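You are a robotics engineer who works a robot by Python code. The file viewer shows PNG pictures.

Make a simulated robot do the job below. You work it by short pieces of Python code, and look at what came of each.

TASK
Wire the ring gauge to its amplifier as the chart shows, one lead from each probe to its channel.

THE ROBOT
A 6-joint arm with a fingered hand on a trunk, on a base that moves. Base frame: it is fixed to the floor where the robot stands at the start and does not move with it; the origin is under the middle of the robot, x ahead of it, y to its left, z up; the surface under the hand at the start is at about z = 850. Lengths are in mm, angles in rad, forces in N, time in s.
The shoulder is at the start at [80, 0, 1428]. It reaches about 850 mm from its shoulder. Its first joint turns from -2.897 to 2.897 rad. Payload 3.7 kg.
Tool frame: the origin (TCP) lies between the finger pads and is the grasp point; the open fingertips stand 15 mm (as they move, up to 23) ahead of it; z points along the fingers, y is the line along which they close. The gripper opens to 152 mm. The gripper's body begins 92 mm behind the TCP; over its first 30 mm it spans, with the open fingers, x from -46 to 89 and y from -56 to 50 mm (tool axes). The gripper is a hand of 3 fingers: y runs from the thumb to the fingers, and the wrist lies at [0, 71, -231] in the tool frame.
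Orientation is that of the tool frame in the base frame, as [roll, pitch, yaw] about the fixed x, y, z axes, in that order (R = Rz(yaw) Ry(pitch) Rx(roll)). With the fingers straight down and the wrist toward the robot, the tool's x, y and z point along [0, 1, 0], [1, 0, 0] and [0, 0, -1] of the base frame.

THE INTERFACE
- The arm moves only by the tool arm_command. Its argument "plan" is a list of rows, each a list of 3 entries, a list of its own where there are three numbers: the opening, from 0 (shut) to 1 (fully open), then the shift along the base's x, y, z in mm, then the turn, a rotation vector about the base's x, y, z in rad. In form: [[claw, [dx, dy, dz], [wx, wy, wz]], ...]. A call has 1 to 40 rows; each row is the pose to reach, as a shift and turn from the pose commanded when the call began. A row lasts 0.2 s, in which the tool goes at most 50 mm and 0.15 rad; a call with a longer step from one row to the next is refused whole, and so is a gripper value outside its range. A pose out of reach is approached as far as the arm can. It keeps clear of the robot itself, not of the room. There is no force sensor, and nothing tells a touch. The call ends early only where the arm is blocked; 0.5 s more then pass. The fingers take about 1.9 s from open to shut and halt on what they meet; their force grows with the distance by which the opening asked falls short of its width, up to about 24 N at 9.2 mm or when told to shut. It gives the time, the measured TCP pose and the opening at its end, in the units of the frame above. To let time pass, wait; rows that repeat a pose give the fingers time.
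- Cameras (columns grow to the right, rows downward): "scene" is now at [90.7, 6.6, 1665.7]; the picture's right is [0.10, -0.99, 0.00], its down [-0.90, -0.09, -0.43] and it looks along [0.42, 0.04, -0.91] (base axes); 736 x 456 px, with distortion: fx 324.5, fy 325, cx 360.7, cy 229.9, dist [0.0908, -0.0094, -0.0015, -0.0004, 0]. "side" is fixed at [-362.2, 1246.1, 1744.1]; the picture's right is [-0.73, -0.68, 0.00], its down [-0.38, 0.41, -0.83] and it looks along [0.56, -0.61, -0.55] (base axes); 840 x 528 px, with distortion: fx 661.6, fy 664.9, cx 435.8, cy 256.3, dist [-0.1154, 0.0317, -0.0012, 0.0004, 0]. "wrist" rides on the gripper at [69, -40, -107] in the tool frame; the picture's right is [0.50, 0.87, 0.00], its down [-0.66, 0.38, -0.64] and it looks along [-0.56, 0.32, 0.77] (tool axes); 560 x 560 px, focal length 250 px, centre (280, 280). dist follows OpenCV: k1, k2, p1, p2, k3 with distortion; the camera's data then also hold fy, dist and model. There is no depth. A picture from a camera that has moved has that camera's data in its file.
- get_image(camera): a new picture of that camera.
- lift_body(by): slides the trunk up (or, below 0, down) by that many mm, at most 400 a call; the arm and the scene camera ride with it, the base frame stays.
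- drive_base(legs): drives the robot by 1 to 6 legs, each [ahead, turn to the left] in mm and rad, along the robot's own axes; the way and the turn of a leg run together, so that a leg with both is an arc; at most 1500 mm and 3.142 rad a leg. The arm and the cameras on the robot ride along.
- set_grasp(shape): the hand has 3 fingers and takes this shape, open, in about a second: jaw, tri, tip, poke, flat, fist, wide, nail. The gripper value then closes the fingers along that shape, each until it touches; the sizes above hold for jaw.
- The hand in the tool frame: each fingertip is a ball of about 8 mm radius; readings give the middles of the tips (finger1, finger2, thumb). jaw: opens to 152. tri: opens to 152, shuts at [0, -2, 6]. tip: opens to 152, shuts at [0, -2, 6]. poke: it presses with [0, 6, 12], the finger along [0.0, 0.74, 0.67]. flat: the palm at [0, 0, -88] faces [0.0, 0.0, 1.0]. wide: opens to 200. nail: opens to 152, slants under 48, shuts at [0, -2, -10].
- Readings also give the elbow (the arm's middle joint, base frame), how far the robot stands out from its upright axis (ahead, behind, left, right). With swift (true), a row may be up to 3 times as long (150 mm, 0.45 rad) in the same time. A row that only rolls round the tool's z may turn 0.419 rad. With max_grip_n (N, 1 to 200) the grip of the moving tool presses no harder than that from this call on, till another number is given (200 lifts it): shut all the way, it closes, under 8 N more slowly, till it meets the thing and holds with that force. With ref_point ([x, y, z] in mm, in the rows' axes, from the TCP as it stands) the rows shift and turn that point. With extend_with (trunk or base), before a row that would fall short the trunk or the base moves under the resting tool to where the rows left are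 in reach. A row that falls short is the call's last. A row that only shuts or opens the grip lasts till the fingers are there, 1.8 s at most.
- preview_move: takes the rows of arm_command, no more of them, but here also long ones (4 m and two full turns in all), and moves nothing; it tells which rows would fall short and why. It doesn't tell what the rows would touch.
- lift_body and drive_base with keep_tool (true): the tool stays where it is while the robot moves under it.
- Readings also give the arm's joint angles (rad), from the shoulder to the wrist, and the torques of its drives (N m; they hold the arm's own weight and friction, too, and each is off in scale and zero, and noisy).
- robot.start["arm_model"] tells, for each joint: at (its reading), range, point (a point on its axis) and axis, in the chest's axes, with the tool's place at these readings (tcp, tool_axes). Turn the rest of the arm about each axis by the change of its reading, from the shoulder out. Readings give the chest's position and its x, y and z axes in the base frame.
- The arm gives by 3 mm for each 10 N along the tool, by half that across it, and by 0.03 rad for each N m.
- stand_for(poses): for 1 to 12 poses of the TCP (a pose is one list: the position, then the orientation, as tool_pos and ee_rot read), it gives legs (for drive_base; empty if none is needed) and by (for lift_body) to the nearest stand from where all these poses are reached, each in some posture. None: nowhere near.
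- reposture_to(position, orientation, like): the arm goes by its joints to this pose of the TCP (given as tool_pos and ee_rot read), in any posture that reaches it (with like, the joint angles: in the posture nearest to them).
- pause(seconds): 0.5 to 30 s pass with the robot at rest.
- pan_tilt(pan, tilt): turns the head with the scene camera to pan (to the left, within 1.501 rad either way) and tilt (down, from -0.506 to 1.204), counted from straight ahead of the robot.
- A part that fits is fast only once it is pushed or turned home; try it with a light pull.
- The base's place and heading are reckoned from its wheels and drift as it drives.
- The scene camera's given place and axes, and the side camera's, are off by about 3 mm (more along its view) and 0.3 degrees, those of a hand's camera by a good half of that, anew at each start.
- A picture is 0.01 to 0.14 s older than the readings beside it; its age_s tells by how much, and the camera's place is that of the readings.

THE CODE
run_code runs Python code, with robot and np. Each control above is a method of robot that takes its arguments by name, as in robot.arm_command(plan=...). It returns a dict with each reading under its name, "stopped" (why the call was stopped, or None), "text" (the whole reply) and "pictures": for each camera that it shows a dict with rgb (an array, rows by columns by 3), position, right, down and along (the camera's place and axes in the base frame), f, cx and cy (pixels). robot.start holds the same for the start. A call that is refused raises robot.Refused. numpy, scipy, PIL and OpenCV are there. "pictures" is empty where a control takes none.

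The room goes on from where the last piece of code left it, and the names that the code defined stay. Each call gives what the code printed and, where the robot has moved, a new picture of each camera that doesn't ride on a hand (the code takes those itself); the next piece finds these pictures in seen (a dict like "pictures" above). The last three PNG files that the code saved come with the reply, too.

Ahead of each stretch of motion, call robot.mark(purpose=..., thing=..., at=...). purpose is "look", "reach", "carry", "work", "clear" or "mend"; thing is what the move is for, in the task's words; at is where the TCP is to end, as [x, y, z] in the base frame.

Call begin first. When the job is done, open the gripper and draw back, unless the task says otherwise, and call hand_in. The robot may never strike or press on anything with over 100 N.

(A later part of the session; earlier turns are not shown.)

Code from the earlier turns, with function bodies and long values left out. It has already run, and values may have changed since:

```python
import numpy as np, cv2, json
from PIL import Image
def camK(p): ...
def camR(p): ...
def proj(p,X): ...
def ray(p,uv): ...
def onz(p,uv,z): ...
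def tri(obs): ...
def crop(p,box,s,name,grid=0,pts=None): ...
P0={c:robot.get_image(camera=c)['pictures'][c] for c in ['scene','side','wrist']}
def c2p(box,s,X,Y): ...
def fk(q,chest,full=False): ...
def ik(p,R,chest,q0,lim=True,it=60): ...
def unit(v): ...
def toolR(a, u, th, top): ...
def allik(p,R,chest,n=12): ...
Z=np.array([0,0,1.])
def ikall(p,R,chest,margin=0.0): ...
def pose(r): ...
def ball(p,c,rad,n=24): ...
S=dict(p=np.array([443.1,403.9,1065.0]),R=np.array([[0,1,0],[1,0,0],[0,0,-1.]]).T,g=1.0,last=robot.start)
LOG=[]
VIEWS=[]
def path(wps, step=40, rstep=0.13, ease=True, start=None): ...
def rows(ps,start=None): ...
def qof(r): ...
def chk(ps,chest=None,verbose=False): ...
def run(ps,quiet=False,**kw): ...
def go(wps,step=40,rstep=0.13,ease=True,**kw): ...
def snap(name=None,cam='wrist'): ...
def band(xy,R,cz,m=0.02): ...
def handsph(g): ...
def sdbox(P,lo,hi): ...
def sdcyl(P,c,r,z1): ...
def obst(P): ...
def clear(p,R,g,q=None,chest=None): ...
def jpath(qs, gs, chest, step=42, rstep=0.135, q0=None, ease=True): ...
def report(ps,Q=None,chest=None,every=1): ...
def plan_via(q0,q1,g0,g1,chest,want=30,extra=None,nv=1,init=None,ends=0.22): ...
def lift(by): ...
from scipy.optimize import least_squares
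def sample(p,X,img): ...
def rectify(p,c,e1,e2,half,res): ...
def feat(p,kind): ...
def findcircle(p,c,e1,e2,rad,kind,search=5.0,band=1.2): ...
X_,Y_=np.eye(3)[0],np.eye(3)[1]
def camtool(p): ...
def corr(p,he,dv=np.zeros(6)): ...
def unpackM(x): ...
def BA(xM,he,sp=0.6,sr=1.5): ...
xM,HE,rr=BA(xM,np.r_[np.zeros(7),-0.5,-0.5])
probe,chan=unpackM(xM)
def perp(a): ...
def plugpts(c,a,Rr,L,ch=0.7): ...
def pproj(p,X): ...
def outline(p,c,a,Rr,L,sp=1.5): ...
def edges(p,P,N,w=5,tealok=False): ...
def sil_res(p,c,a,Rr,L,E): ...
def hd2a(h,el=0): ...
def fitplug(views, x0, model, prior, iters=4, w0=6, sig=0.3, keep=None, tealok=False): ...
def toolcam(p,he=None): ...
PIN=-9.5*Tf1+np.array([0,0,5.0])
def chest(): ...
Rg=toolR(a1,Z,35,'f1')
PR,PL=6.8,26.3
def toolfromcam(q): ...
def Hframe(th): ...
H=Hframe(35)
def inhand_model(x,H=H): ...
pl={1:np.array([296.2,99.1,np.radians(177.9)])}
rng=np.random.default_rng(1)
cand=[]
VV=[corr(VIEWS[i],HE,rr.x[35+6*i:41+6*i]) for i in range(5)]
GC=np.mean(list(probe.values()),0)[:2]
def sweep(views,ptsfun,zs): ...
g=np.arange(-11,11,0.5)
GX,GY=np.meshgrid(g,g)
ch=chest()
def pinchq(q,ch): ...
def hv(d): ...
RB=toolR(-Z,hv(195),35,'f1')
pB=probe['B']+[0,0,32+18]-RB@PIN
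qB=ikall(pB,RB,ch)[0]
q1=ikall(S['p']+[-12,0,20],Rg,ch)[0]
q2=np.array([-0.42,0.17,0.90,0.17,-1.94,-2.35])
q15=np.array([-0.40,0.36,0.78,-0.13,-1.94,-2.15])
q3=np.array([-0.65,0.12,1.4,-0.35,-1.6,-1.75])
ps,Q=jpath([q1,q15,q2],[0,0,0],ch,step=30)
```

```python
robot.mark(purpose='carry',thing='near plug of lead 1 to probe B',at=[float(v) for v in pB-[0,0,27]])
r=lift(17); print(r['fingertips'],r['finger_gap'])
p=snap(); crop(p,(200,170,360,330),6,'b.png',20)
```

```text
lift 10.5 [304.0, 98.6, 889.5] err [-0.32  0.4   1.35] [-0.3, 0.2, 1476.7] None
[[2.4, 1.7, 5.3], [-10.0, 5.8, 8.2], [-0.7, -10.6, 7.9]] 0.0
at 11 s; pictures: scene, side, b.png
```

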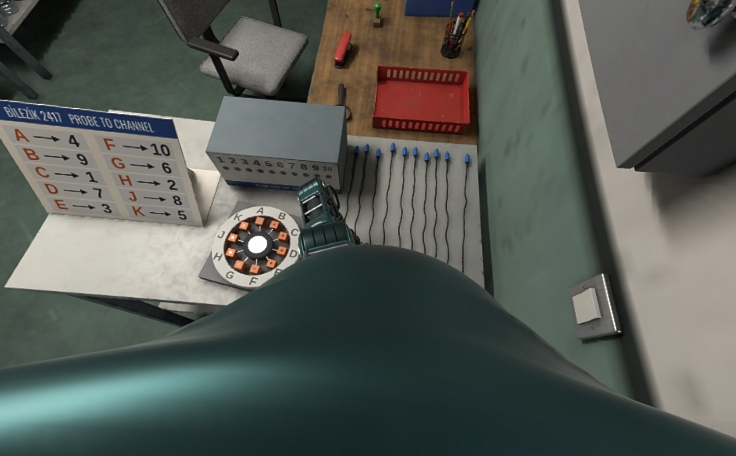

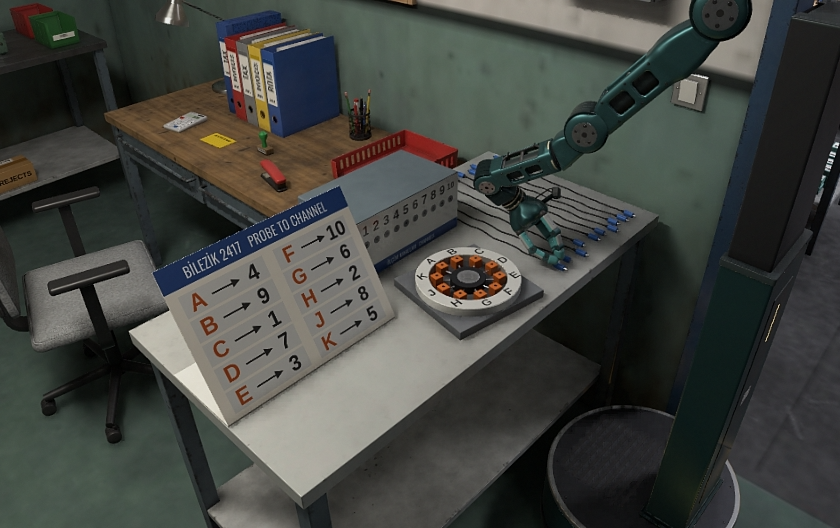

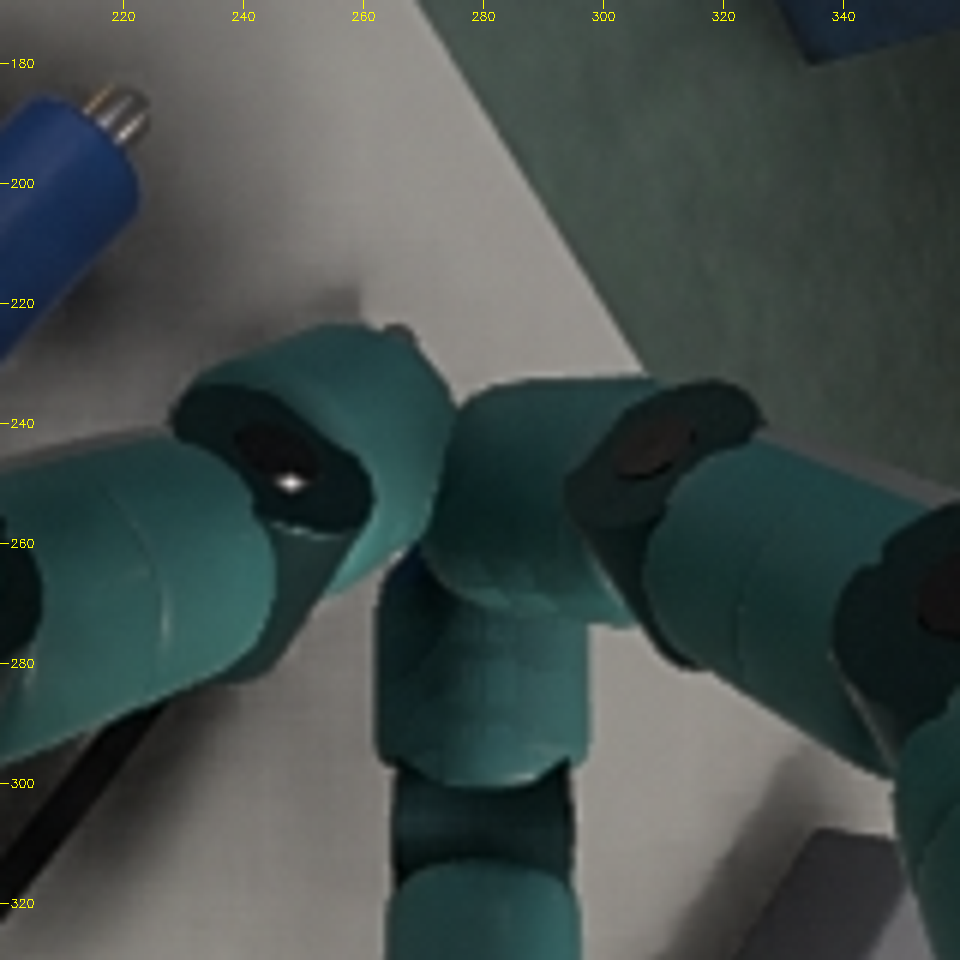

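```python
robot.mark(purpose='mend',thing='near plug of lead 1',at=[303,98,870])
r=run([(S['p'],S['R'],0.18)]); print(r['fingertips'])
p=snap(); V7=corr(p,HE)
x,Es,info=fitplug([V7],[295,99.1,np.radians(177.9)],lambda x:(np.r_[x[:2],857.0],hd2a(x[2]),PR,PL),lambda x:np.zeros(1)); print(x,np.degrees(x[2]),info)
crop(V7,(200,170,360,330),6,'b.png',20,Es[0])
for k in (2,3):
    x,Es,info=fitplug([V7],pl[k],lambda x:(np.r_[x[:2],857.0],hd2a(x[2]),PR,PL),lambda x:np.zeros(1)); print(k,x-pl[k],info)
```

```text
t 11.5 tcp [303.8  98.6 889.5] err [-0.52  0.4   1.35] rot mrad [ 0.19  3.39 -2.91] gap 27.8 q [-0.37  0.56  0.51 -0.35 -1.78 -1.93] chest 1476.6 stopped None
[[19.7, 11.2, 5.8], [-18.9, 10.3, 5.8], [0.0, -22.0, 5.8]]
[294.86  96.19   3.16] 181.2827697501625 {'n': 40, 'mad': 0.06870119922021445, 'sd': array([0.08, 0.05, 0.01])}
2 [ 0.91 -0.28  0.  ] {'n': 80, 'mad': 0.18500151530400902, 'sd': array([0.05, 0.03, 0.  ])}
3 [ 1.23 -0.18  0.  ] {'n': 105, 'mad': 0.11437590565577693, 'sd': array([0.04, 0.01, 0.  ])}
at 12 s; pictures: scene, side, b.png
```

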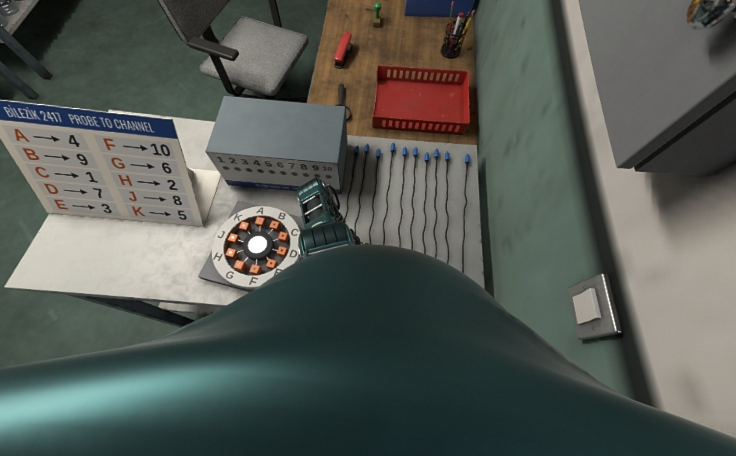

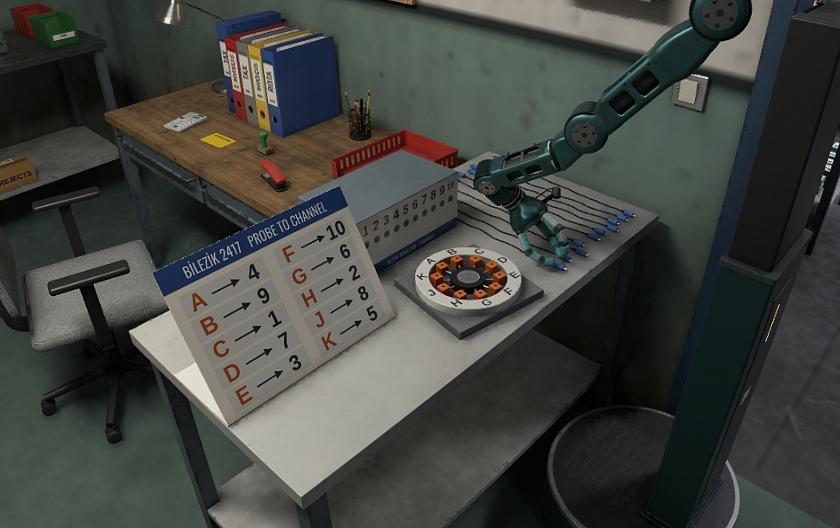

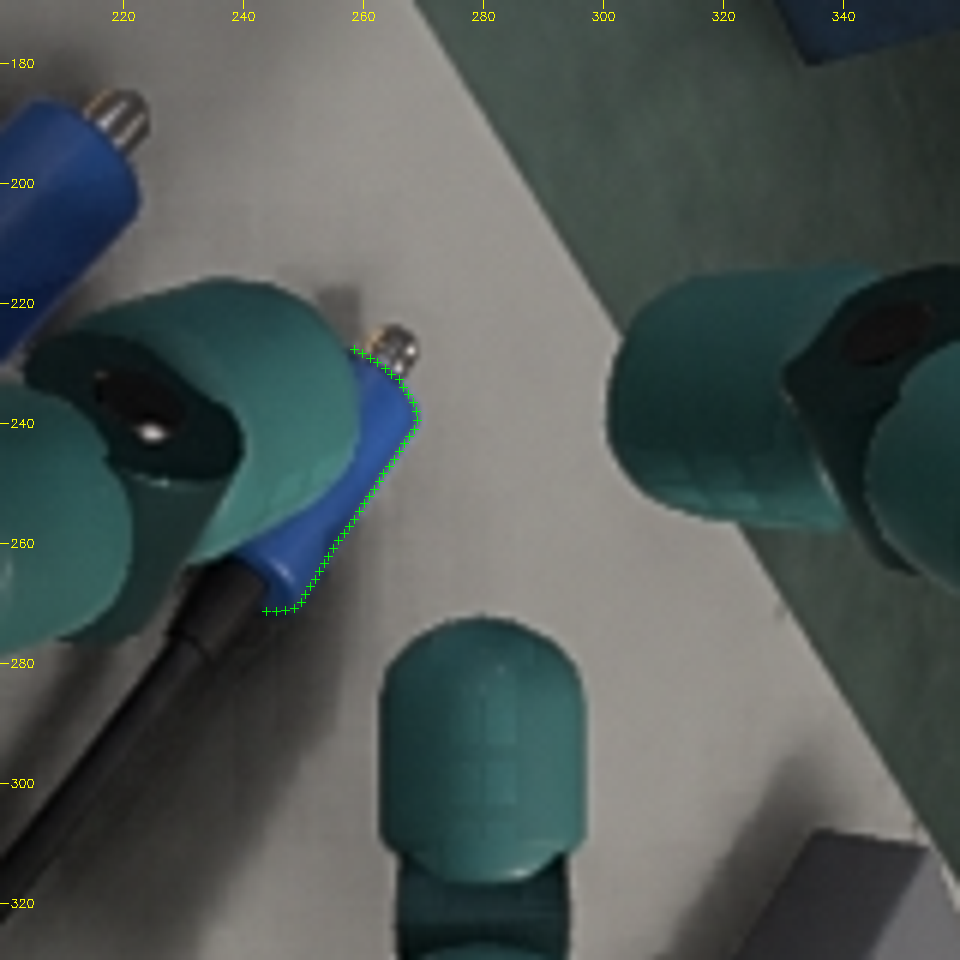

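```python
c1=np.array([294.0,96.4,857.0]); a1=hd2a(np.radians(180.8)); Rg=toolR(a1,Z,35,'f1'); s1=np.cross(Z,a1)
pin=c1-a1*8.3; pin[2]=861.3
r=run([(pin+[0,0,17]-Rg@PIN,Rg,0.18)]); lift(-17); print(S['last']['fingertips'],S['last']['joint torques'])
p=snap(); tc=toolcam(p)
x,Es,info=fitplug([tc],[8,0,-4,0,0],inhand_model,lambda x:np.array([x[4]/0.005])); print(x,info)
crop(tc,(200,170,360,330),6,'b.png',20,Es[0])
```

```text
t 12.3 tcp [301.8  95.8 891.9] err [ 0.85 -0.7   2.95] rot mrad [-0.01  0.48 -3.39] gap 27.9 q [-0.39  0.52  0.59 -0.37 -1.82 -1.97] chest 1476.7 stopped None
lift 13.2 [300.1, 94.6, 875.4] err [-0.85 -1.9   1.95] [0.3, -0.3, 1461.2] None
[[19.7, 11.2, 5.8], [-18.9, 10.3, 5.8], [0.0, -22.0, 5.8]] [-0.68, 9.31, 1.34, 3.93, -0.28, -0.48, 0.18]
[ 7.37 -0.76 -6.98  0.01 -0.  ] {'n': 46, 'mad': 0.06973326288763815, 'sd': array([0.59, 0.48, 0.71, 0.01, 0.  ])}
at 13 s; pictures: scene, side, b.png
```

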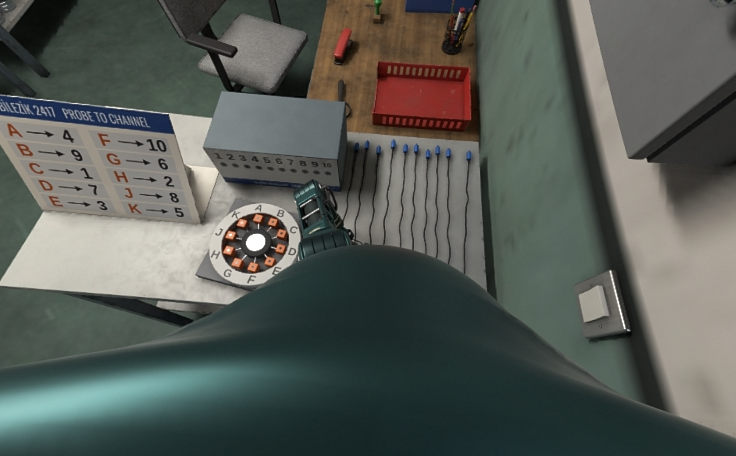

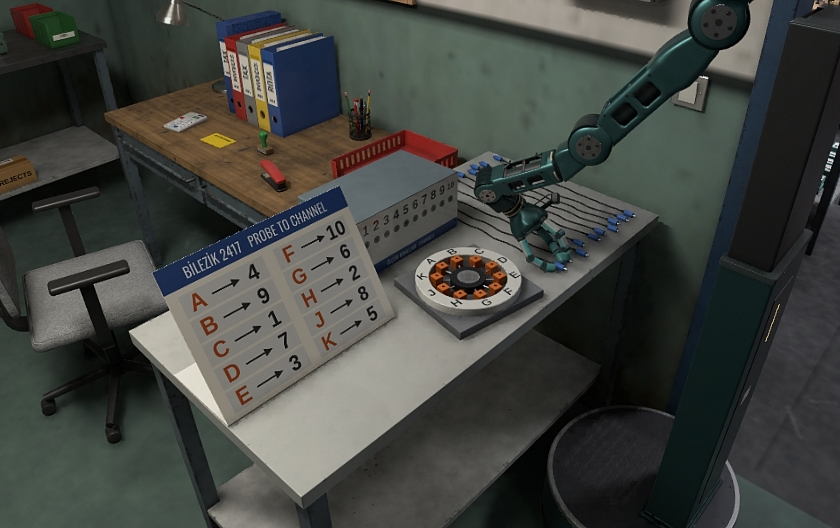

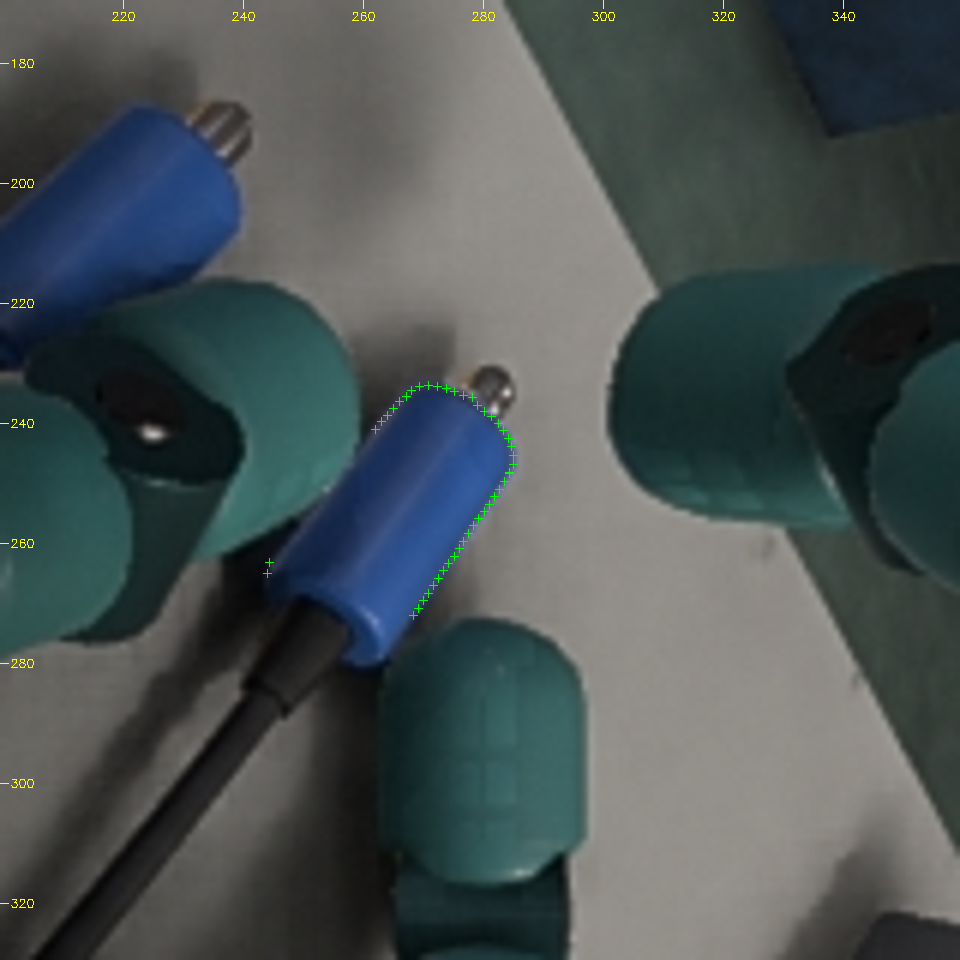

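```python
def lift(by):
    r=robot.lift_body(by=float(by)); S['last']=r; LOG.append(r); S['p']=S['p']+[0,0,by]
    print('lift',r['clock'],r['tool_pos'],'err',np.array(r['tool_pos'])-S['p'],r['chest position'],r['stopped']); return r
S['p']=S['p']+[0,0,-1.5]+[0,0,3.0]   # resync: the commanded pose is about 1.5 mm higher than I had it
r=run([(S['p']-a1*0.6-s1*0.6+[0,0,-3.5],Rg,0.15)]); print(r['fingertips'],r['joint torques'])
p=snap(); tc=toolcam(p)
x,Es,info=fitplug([tc],[8,0,-4,0,0],inhand_model,lambda x:np.array([x[4]/0.005])); print(x,info)
crop(tc,(200,170,360,330),6,'b.png',20,Es[0])
```

```text
t 13.9 tcp [301.3  97.5 872.1] err [-0.24  0.39  0.65] rot mrad [ 1.71  3.71 -0.94] gap 23.8 q [-0.39  0.55  0.53 -0.37 -1.78 -1.96] chest 1461.3 stopped None
[[14.8, 9.3, 4.5], [-15.3, 7.5, 5.8], [-0.2, -17.9, 5.5]] [-0.77, 8.93, 1.22, 4.18, -0.53, -0.56, 0.24]
[10.23 -0.69 -5.99  0.01  0.  ] {'n': 40, 'mad': 0.0525500422748868, 'sd': array([0.77, 0.62, 0.89, 0.01, 0.  ])}
at 14 s; pictures: scene, side, b.png
```

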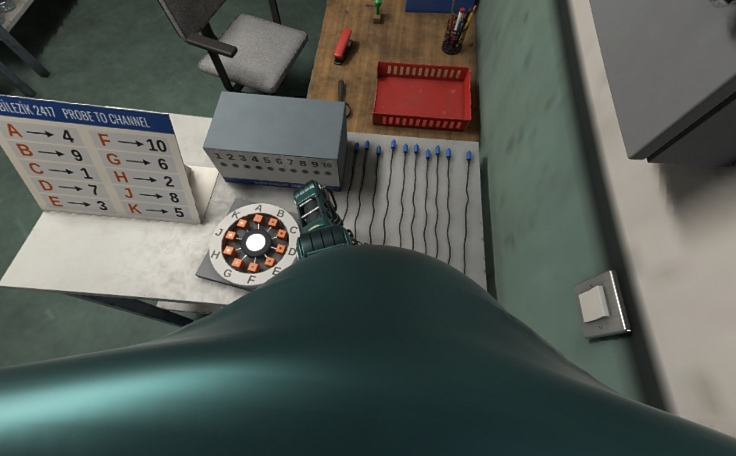

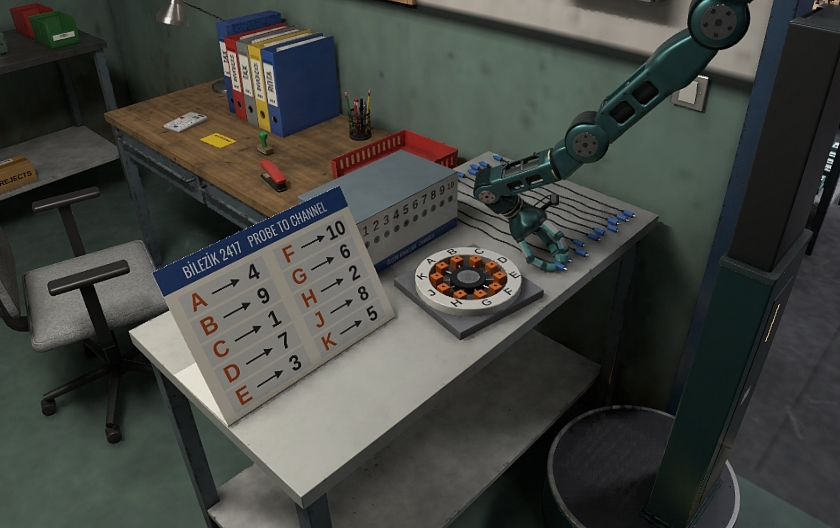

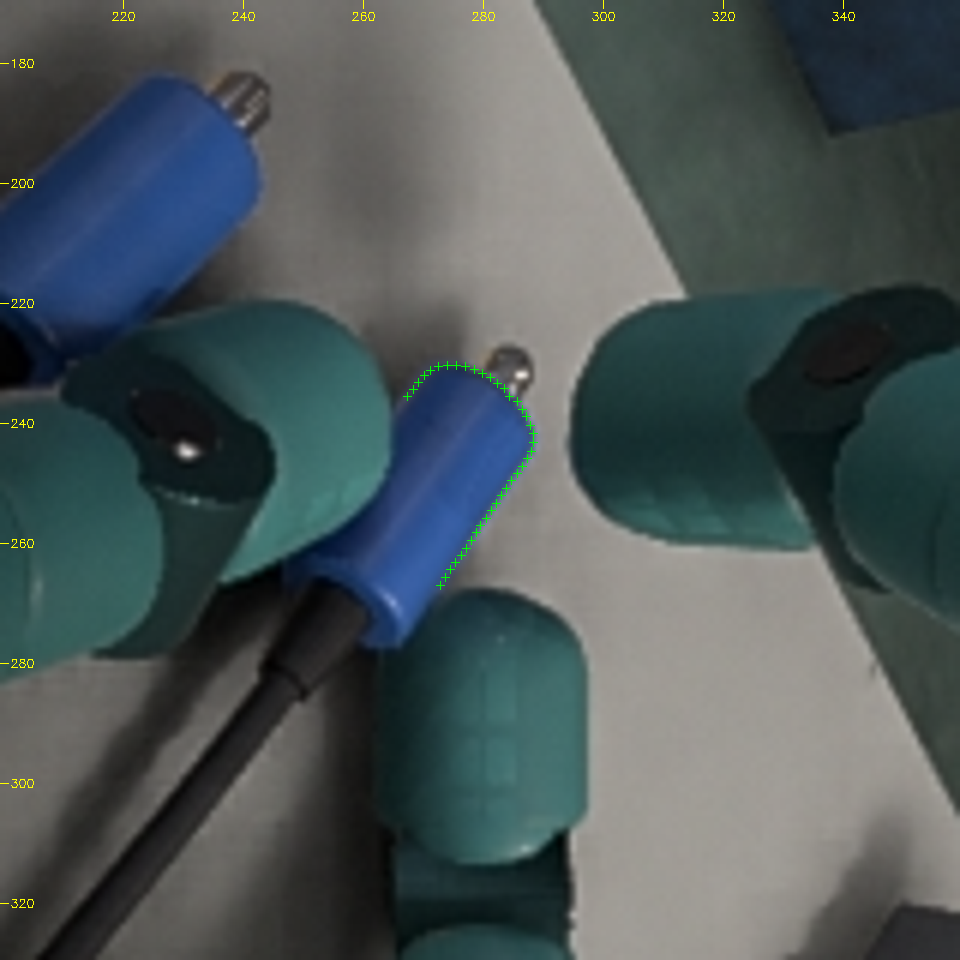

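```python
r=run([(S['p']+a1*0.5+[0,0,-1.5],Rg,0.11),(S['p']+a1*0.5+[0,0,-1.5],Rg,0.065)]); print(r['fingertips'],r['joint torques'])
p=snap(); tc=toolcam(p); print(toolfromcam(corr(p,HE))[0]-S['p'])
crop(tc,(200,170,360,330),6,'b.png',20)
```

```text
t 14.8 tcp [300.1  96.7 869.4] err [-0.94 -0.4  -0.55] rot mrad [-0.01  0.48 -1.39] gap 17.3 q [-0.39  0.56  0.49 -0.37 -1.76 -1.95] chest 1461.3 stopped None
[[5.5, 3.0, 0.7], [-11.2, 6.0, 3.8], [-0.1, -15.7, 5.2]] [0.14, 8.36, 0.7, 3.72, -0.32, -0.37, 0.21]
[-0.41 -0.64 -0.35]
at 15 s; pictures: scene, side, b.png
```

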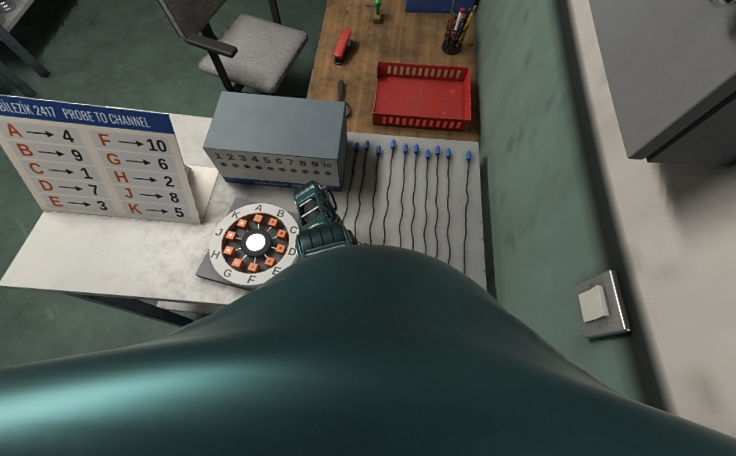

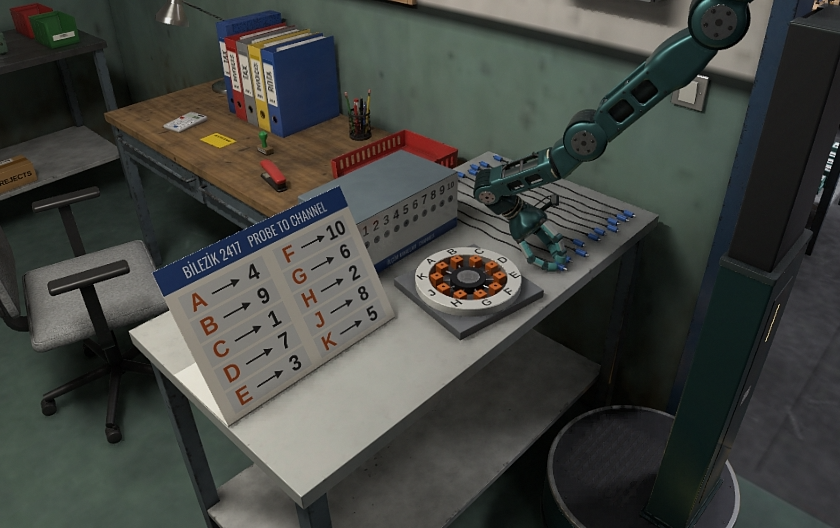

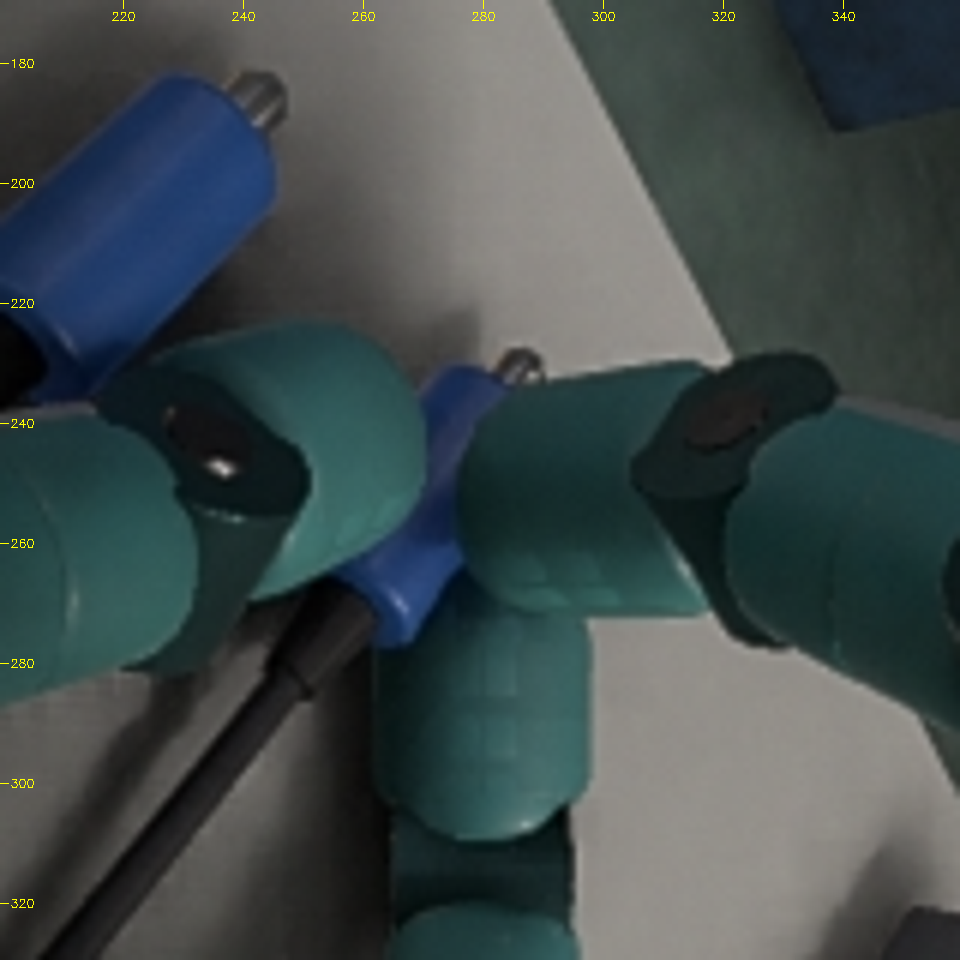

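```python
r=robot.pause(seconds=0.5); S['last']=r; print(r['fingertips'],r['finger_gap'],r['tool_pos'])
p=snap(); tc=toolcam(p)
crop(tc,(200,170,360,330),6,'b.png',20,np.vstack([ball(tc,np.array(t),8) for t in r['fingertips']]))
```

```text
[[1.1, -0.3, -1.8], [-11.2, 6.0, 3.8], [0.2, -12.9, 4.6]] 16.4 [300.4, 96.5, 871.0]
at 15 s; pictures: scene, side, b.png
```

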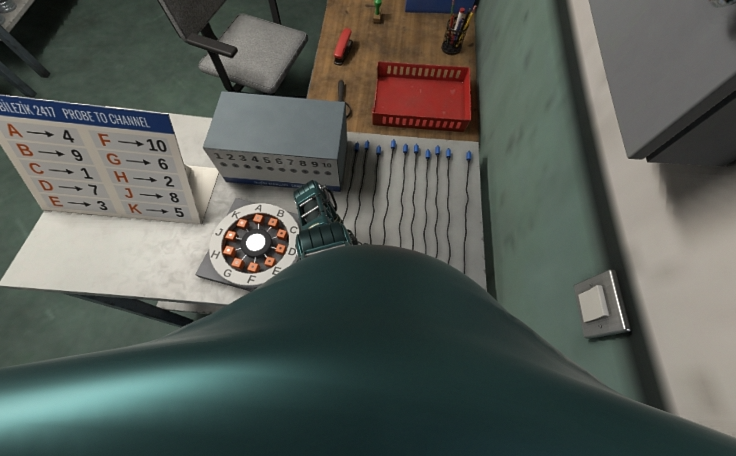

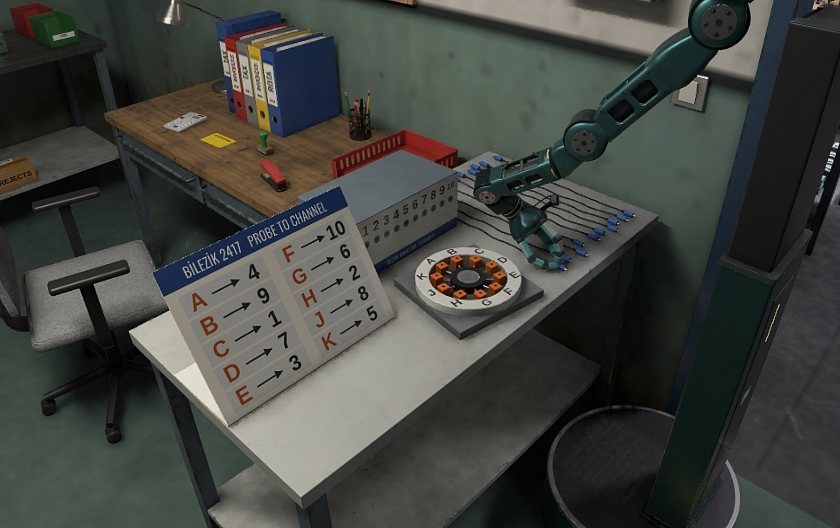

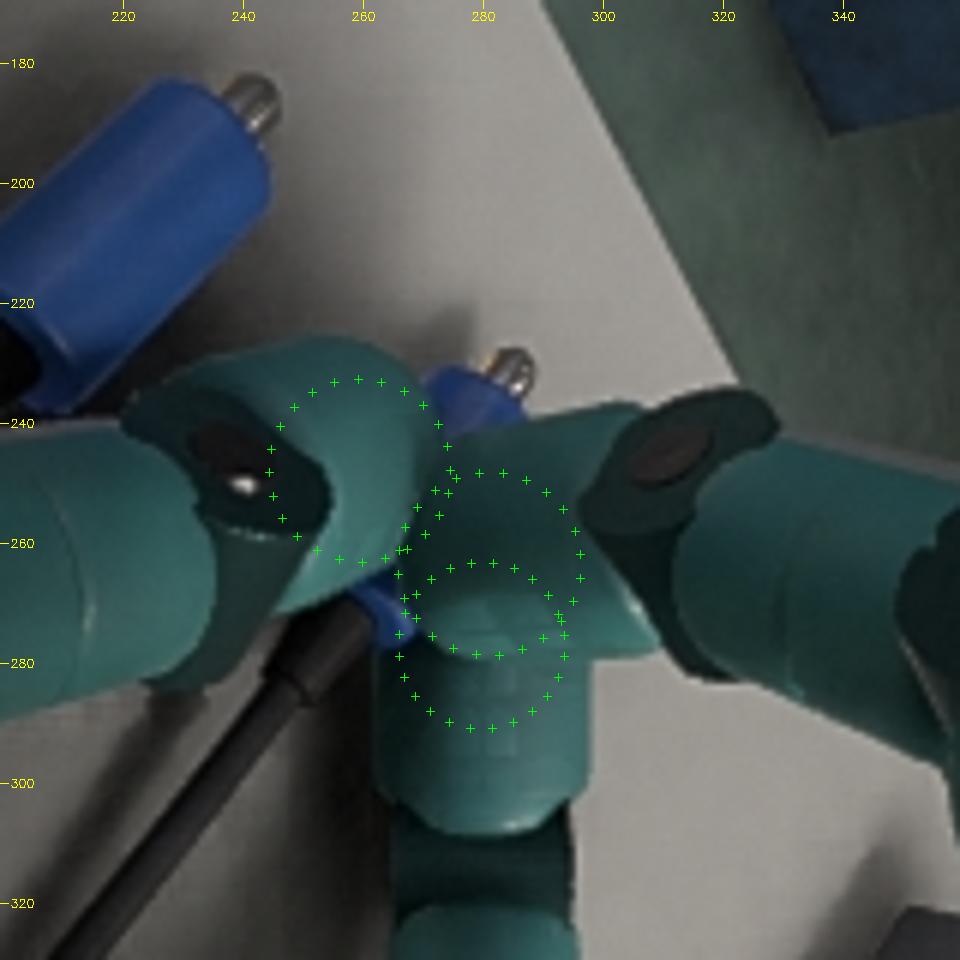

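```python
robot.mark(purpose='carry',thing='near plug of lead 1 to probe B',at=[float(v) for v in pB-[0,0,27]])
r=lift(16); print(r['fingertips'],r['finger_gap'])
p=snap(); crop(p,(200,170,360,330),6,'b.png',20)
```

```text
lift 16.2 [300.3, 96.1, 885.7] err [-0.74 -1.   -0.25] [1.0, -0.1, 1476.6] None
[[0.8, 1.4, -0.9], [-8.4, 5.5, 4.0], [-0.9, -11.3, 3.3]] 13.8
at 16 s; pictures: scene, side, b.png
```

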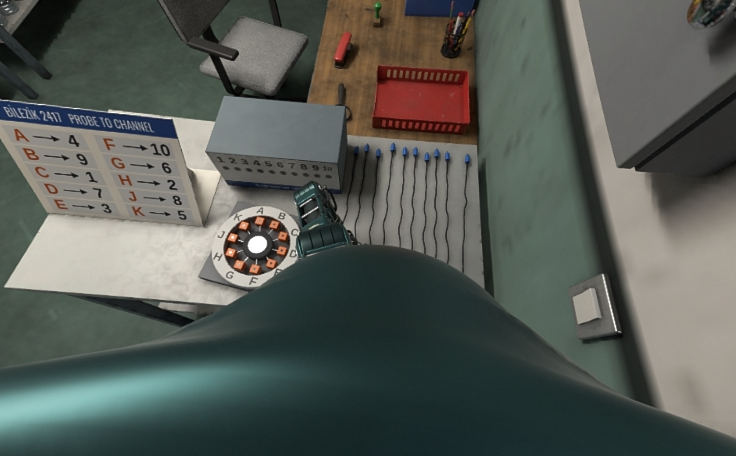

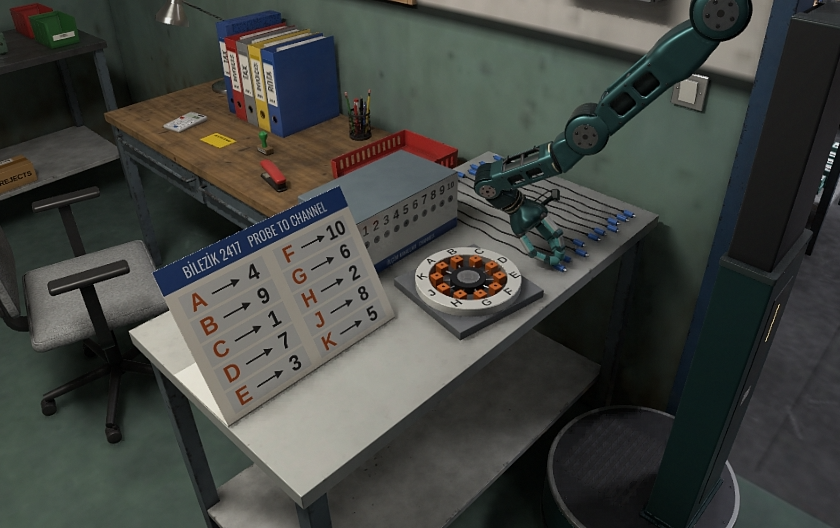

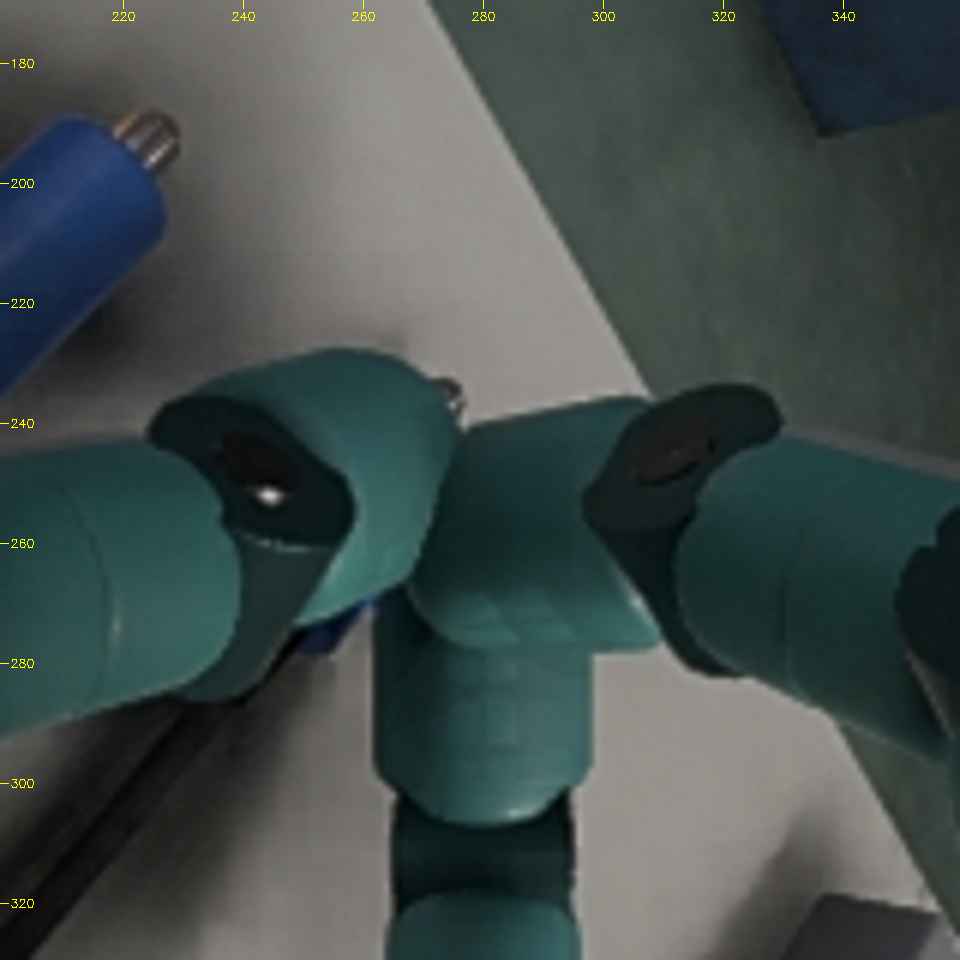

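```python
robot.mark(purpose='mend',thing='near plug of lead 1',at=[303,97,870])
r=run([(S['p'],S['R'],0.18)]); print(r['fingertips'])
p=snap(); V8=corr(p,HE)
x,Es,info=fitplug([V8],[297,96.4,np.radians(180)],lambda x:(np.r_[x[:2],857.0],hd2a(x[2]),PR,PL),lambda x:np.zeros(1),w0=9); print(x,np.degrees(x[2]),info)
crop(V8,(200,170,360,330),6,'b.png',20,Es[0])
for k in (2,3):
    x,Es,info=fitplug([V8],pl[k],lambda x:(np.r_[x[:2],857.0],hd2a(x[2]),PR,PL),lambda x:np.zeros(1)); print(k,x-pl[k],info)
```

```text
t 17.2 tcp [300.4  96.1 885.8] err [-0.64 -1.   -0.15] rot mrad [ 0.74  2.7  -3.52] gap 28.6 q [-0.39  0.56  0.5  -0.37 -1.76 -1.95] chest 1476.6 stopped None
[[19.2, 11.5, 6.2], [-18.8, 11.7, 5.4], [1.1, -22.0, 7.3]]
[292.95  99.97   3.15] 180.23753470229647 {'n': 47, 'mad': 0.10485101375689965, 'sd': array([0.07, 0.05, 0.01])}
2 [ 0.54  0.27 -0.  ] {'n': 65, 'mad': 0.11937319918683897, 'sd': array([0.05, 0.03, 0.  ])}
3 [0.9 0.4 0. ] {'n': 108, 'mad': 0.13068661974207885, 'sd': array([0.03, 0.01, 0.  ])}
at 17 s; pictures: scene, side, b.png
```

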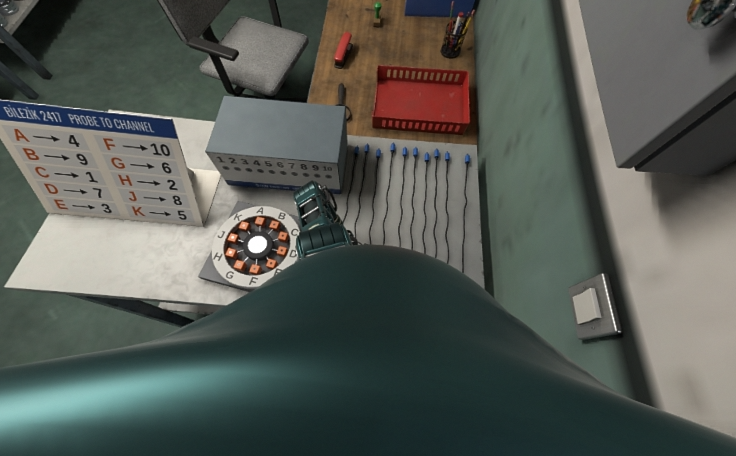

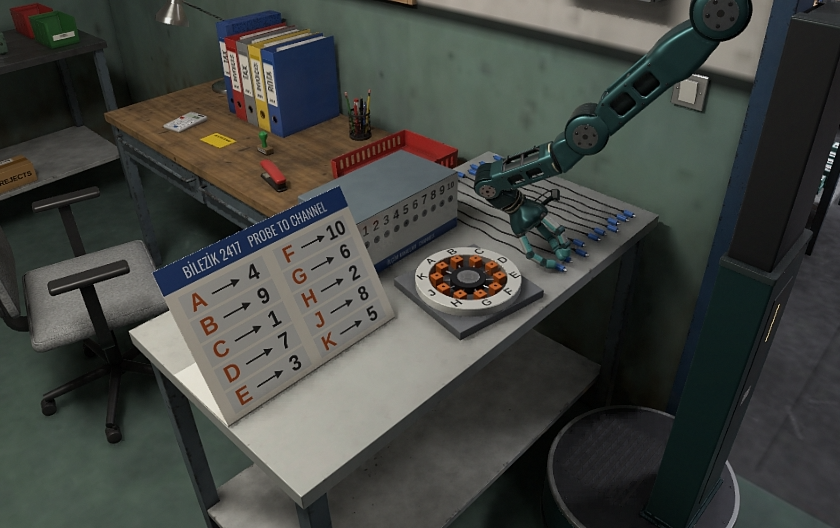

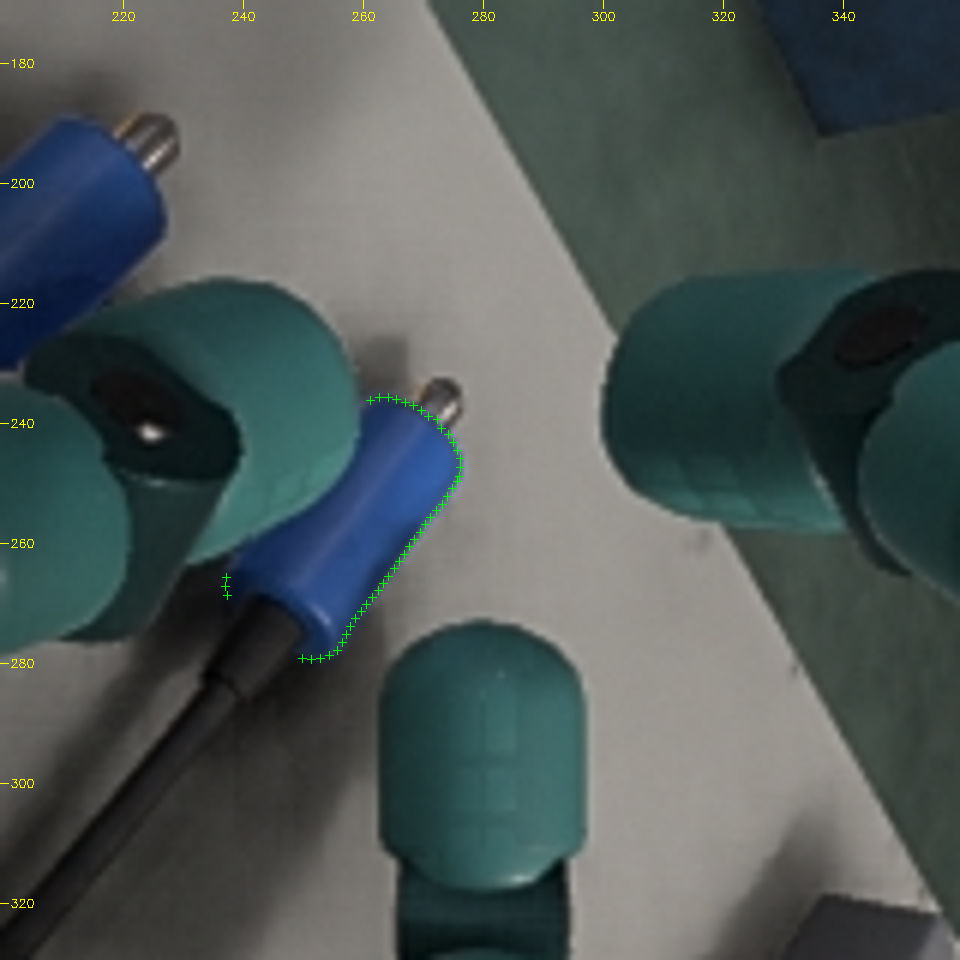

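```python
c1=np.array([292.4,99.7,857.0]); a1=hd2a(np.radians(180.3)); s1=np.cross(Z,a1)
pin=c1-a1*7.6; pin[2]=859.6
r=run([(pin+[0,0.5,16]-Rg@PIN,Rg,0.18)]); r=lift(-16); print(r['fingertips'],r['finger_gap'],r['joint torques'])
p=snap(); tc=toolcam(p); Vn=corr(p,HE); print(toolfromcam(Vn)[0]-S['p'])
x,Es,info=fitplug([tc],[8,0,-3,0,0],inhand_model,lambda x:np.array([x[4]/0.005])); print(x,info)
crop(tc,(200,170,360,330),6,'b.png',20,Es[0])
def campose_from_plugs(p,plugs,sp=1.0,sr=2.0):
    dv=np.zeros(6)
    mods=[(np.r_[x[:2],857.0],hd2a(x[2]),PR,PL) for x in plugs]
    for it in range(3):
        q=corr(p,HE,dv); Es=[edges(q,*outline(q,*m),5 if it==0 else 2)[0] for m in mods]
        r=least_squares(lambda d:np.concatenate([sil_res(corr(p,HE,d),*m,E)/0.5 for m,E in zip(mods,Es)]+[d[:3]/sp,d[3:]/sr]),dv,loss='soft_l1',diff_step=None); dv=r.x
    return corr(p,HE,dv),dv
q,dv=campose_from_plugs(p,[pl[2],pl[3],np.r_[c1[:2],np.radians(180.3)]]); tp,tR=toolfromcam(q); print(dv,tp-S['p'],tp+tR@PIN)
```

```text
t 17.8 tcp [297.6  99.7 885.7] err [-1.05 -0.52 -0.55] rot mrad [ 3.16  2.32 -4.94] gap 28.5 q [-0.4   0.54  0.53 -0.36 -1.78 -1.95] chest 1476.6 stopped None
lift 18.7 [297.5, 99.0, 869.9] err [-1.15 -1.22 -0.35] [-0.7, -1.2, 1462.6] None
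[[19.2, 11.5, 6.2], [-18.2, 11.2, 5.1], [0.5, -20.3, 5.1]] 27.8 [-0.06, 8.74, 0.43, 2.92, -0.2, 0.15, 0.57]
[-0.36 -0.11  0.56]
[ 7.52 -1.   -4.5  -0.   -0.  ] {'n': 46, 'mad': 0.06274026402648936, 'sd': array([0.62, 0.52, 0.74, 0.01, 0.01])}
[-0.58  0.38  0.61 -6.2  -0.9   2.57] [-1.02 -0.48  0.69] [298.93  99.7  860.29]
at 19 s; pictures: scene, side, b.png
```

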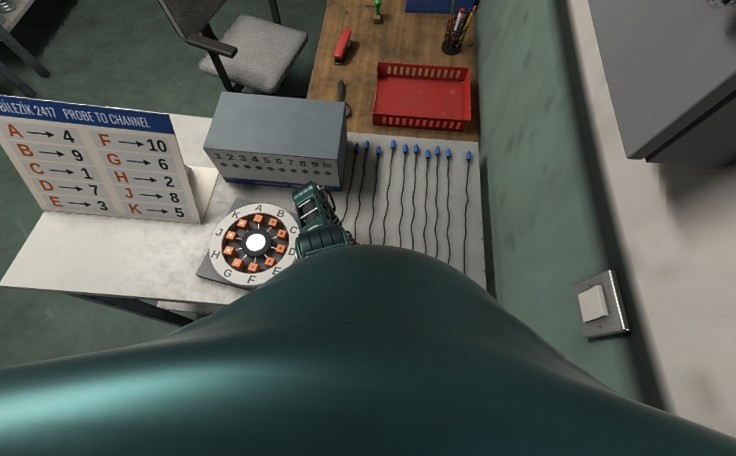

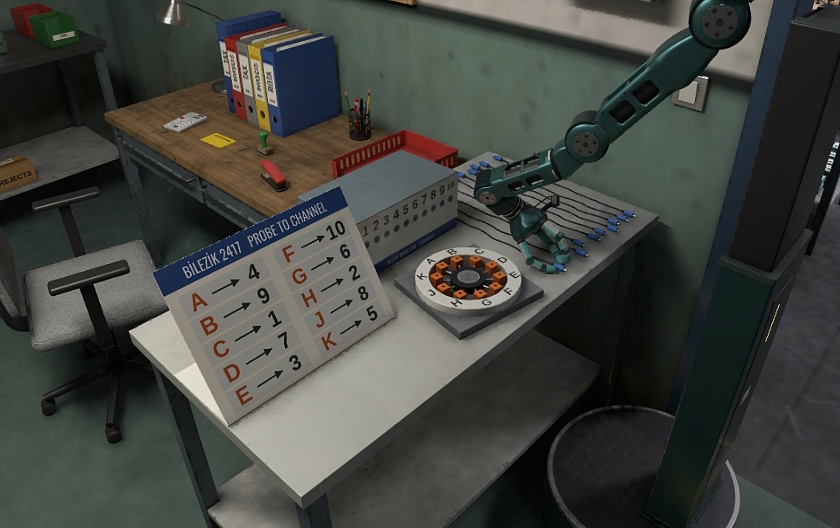

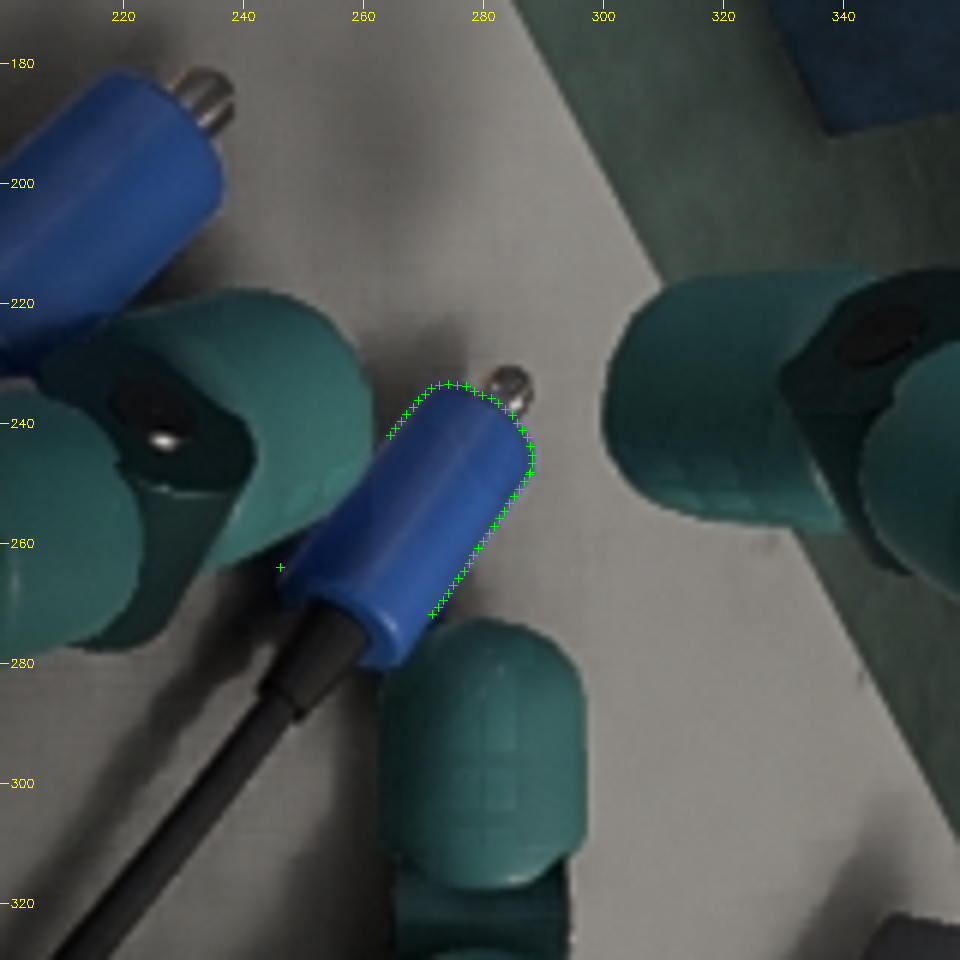

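```python
pg=S['p']+[0.3,0.3,-0.8]
r=run([(pg,Rg,0.14),(pg,Rg,0.095)],max_grip_n=6); print(r['fingertips'],r['joint torques'])
r=robot.pause(seconds=0.5); S['last']=r; print(r['fingertips'],r['finger_gap'],r['tool_pos'],r['joint torques'])
p=snap(); tc=toolcam(p)
crop(tc,(200,170,360,330),6,'b.png',20)
```

```text
t 19.9 tcp [297.8 100.7 869. ] err [-1.15  0.18 -0.45] rot mrad [ 1.    4.4  -5.94] gap 20.1 q [-0.4   0.56  0.5  -0.36 -1.76 -1.94] chest 1462.6 stopped None
[[12.3, 7.4, 4.1], [-14.6, 7.4, 4.5], [-0.3, -16.1, 5.2]] [-0.55, 9.14, 0.82, 3.88, -0.27, -0.39, 0.15]
[[11.2, 6.5, 4.1], [-14.6, 7.4, 4.5], [-0.1, -15.0, 5.5]] 18.5 [297.8, 100.6, 868.9] [-0.41, 8.94, 1.11, 3.38, -0.27, -0.44, 0.2]
at 20 s; pictures: scene, side, b.png
```

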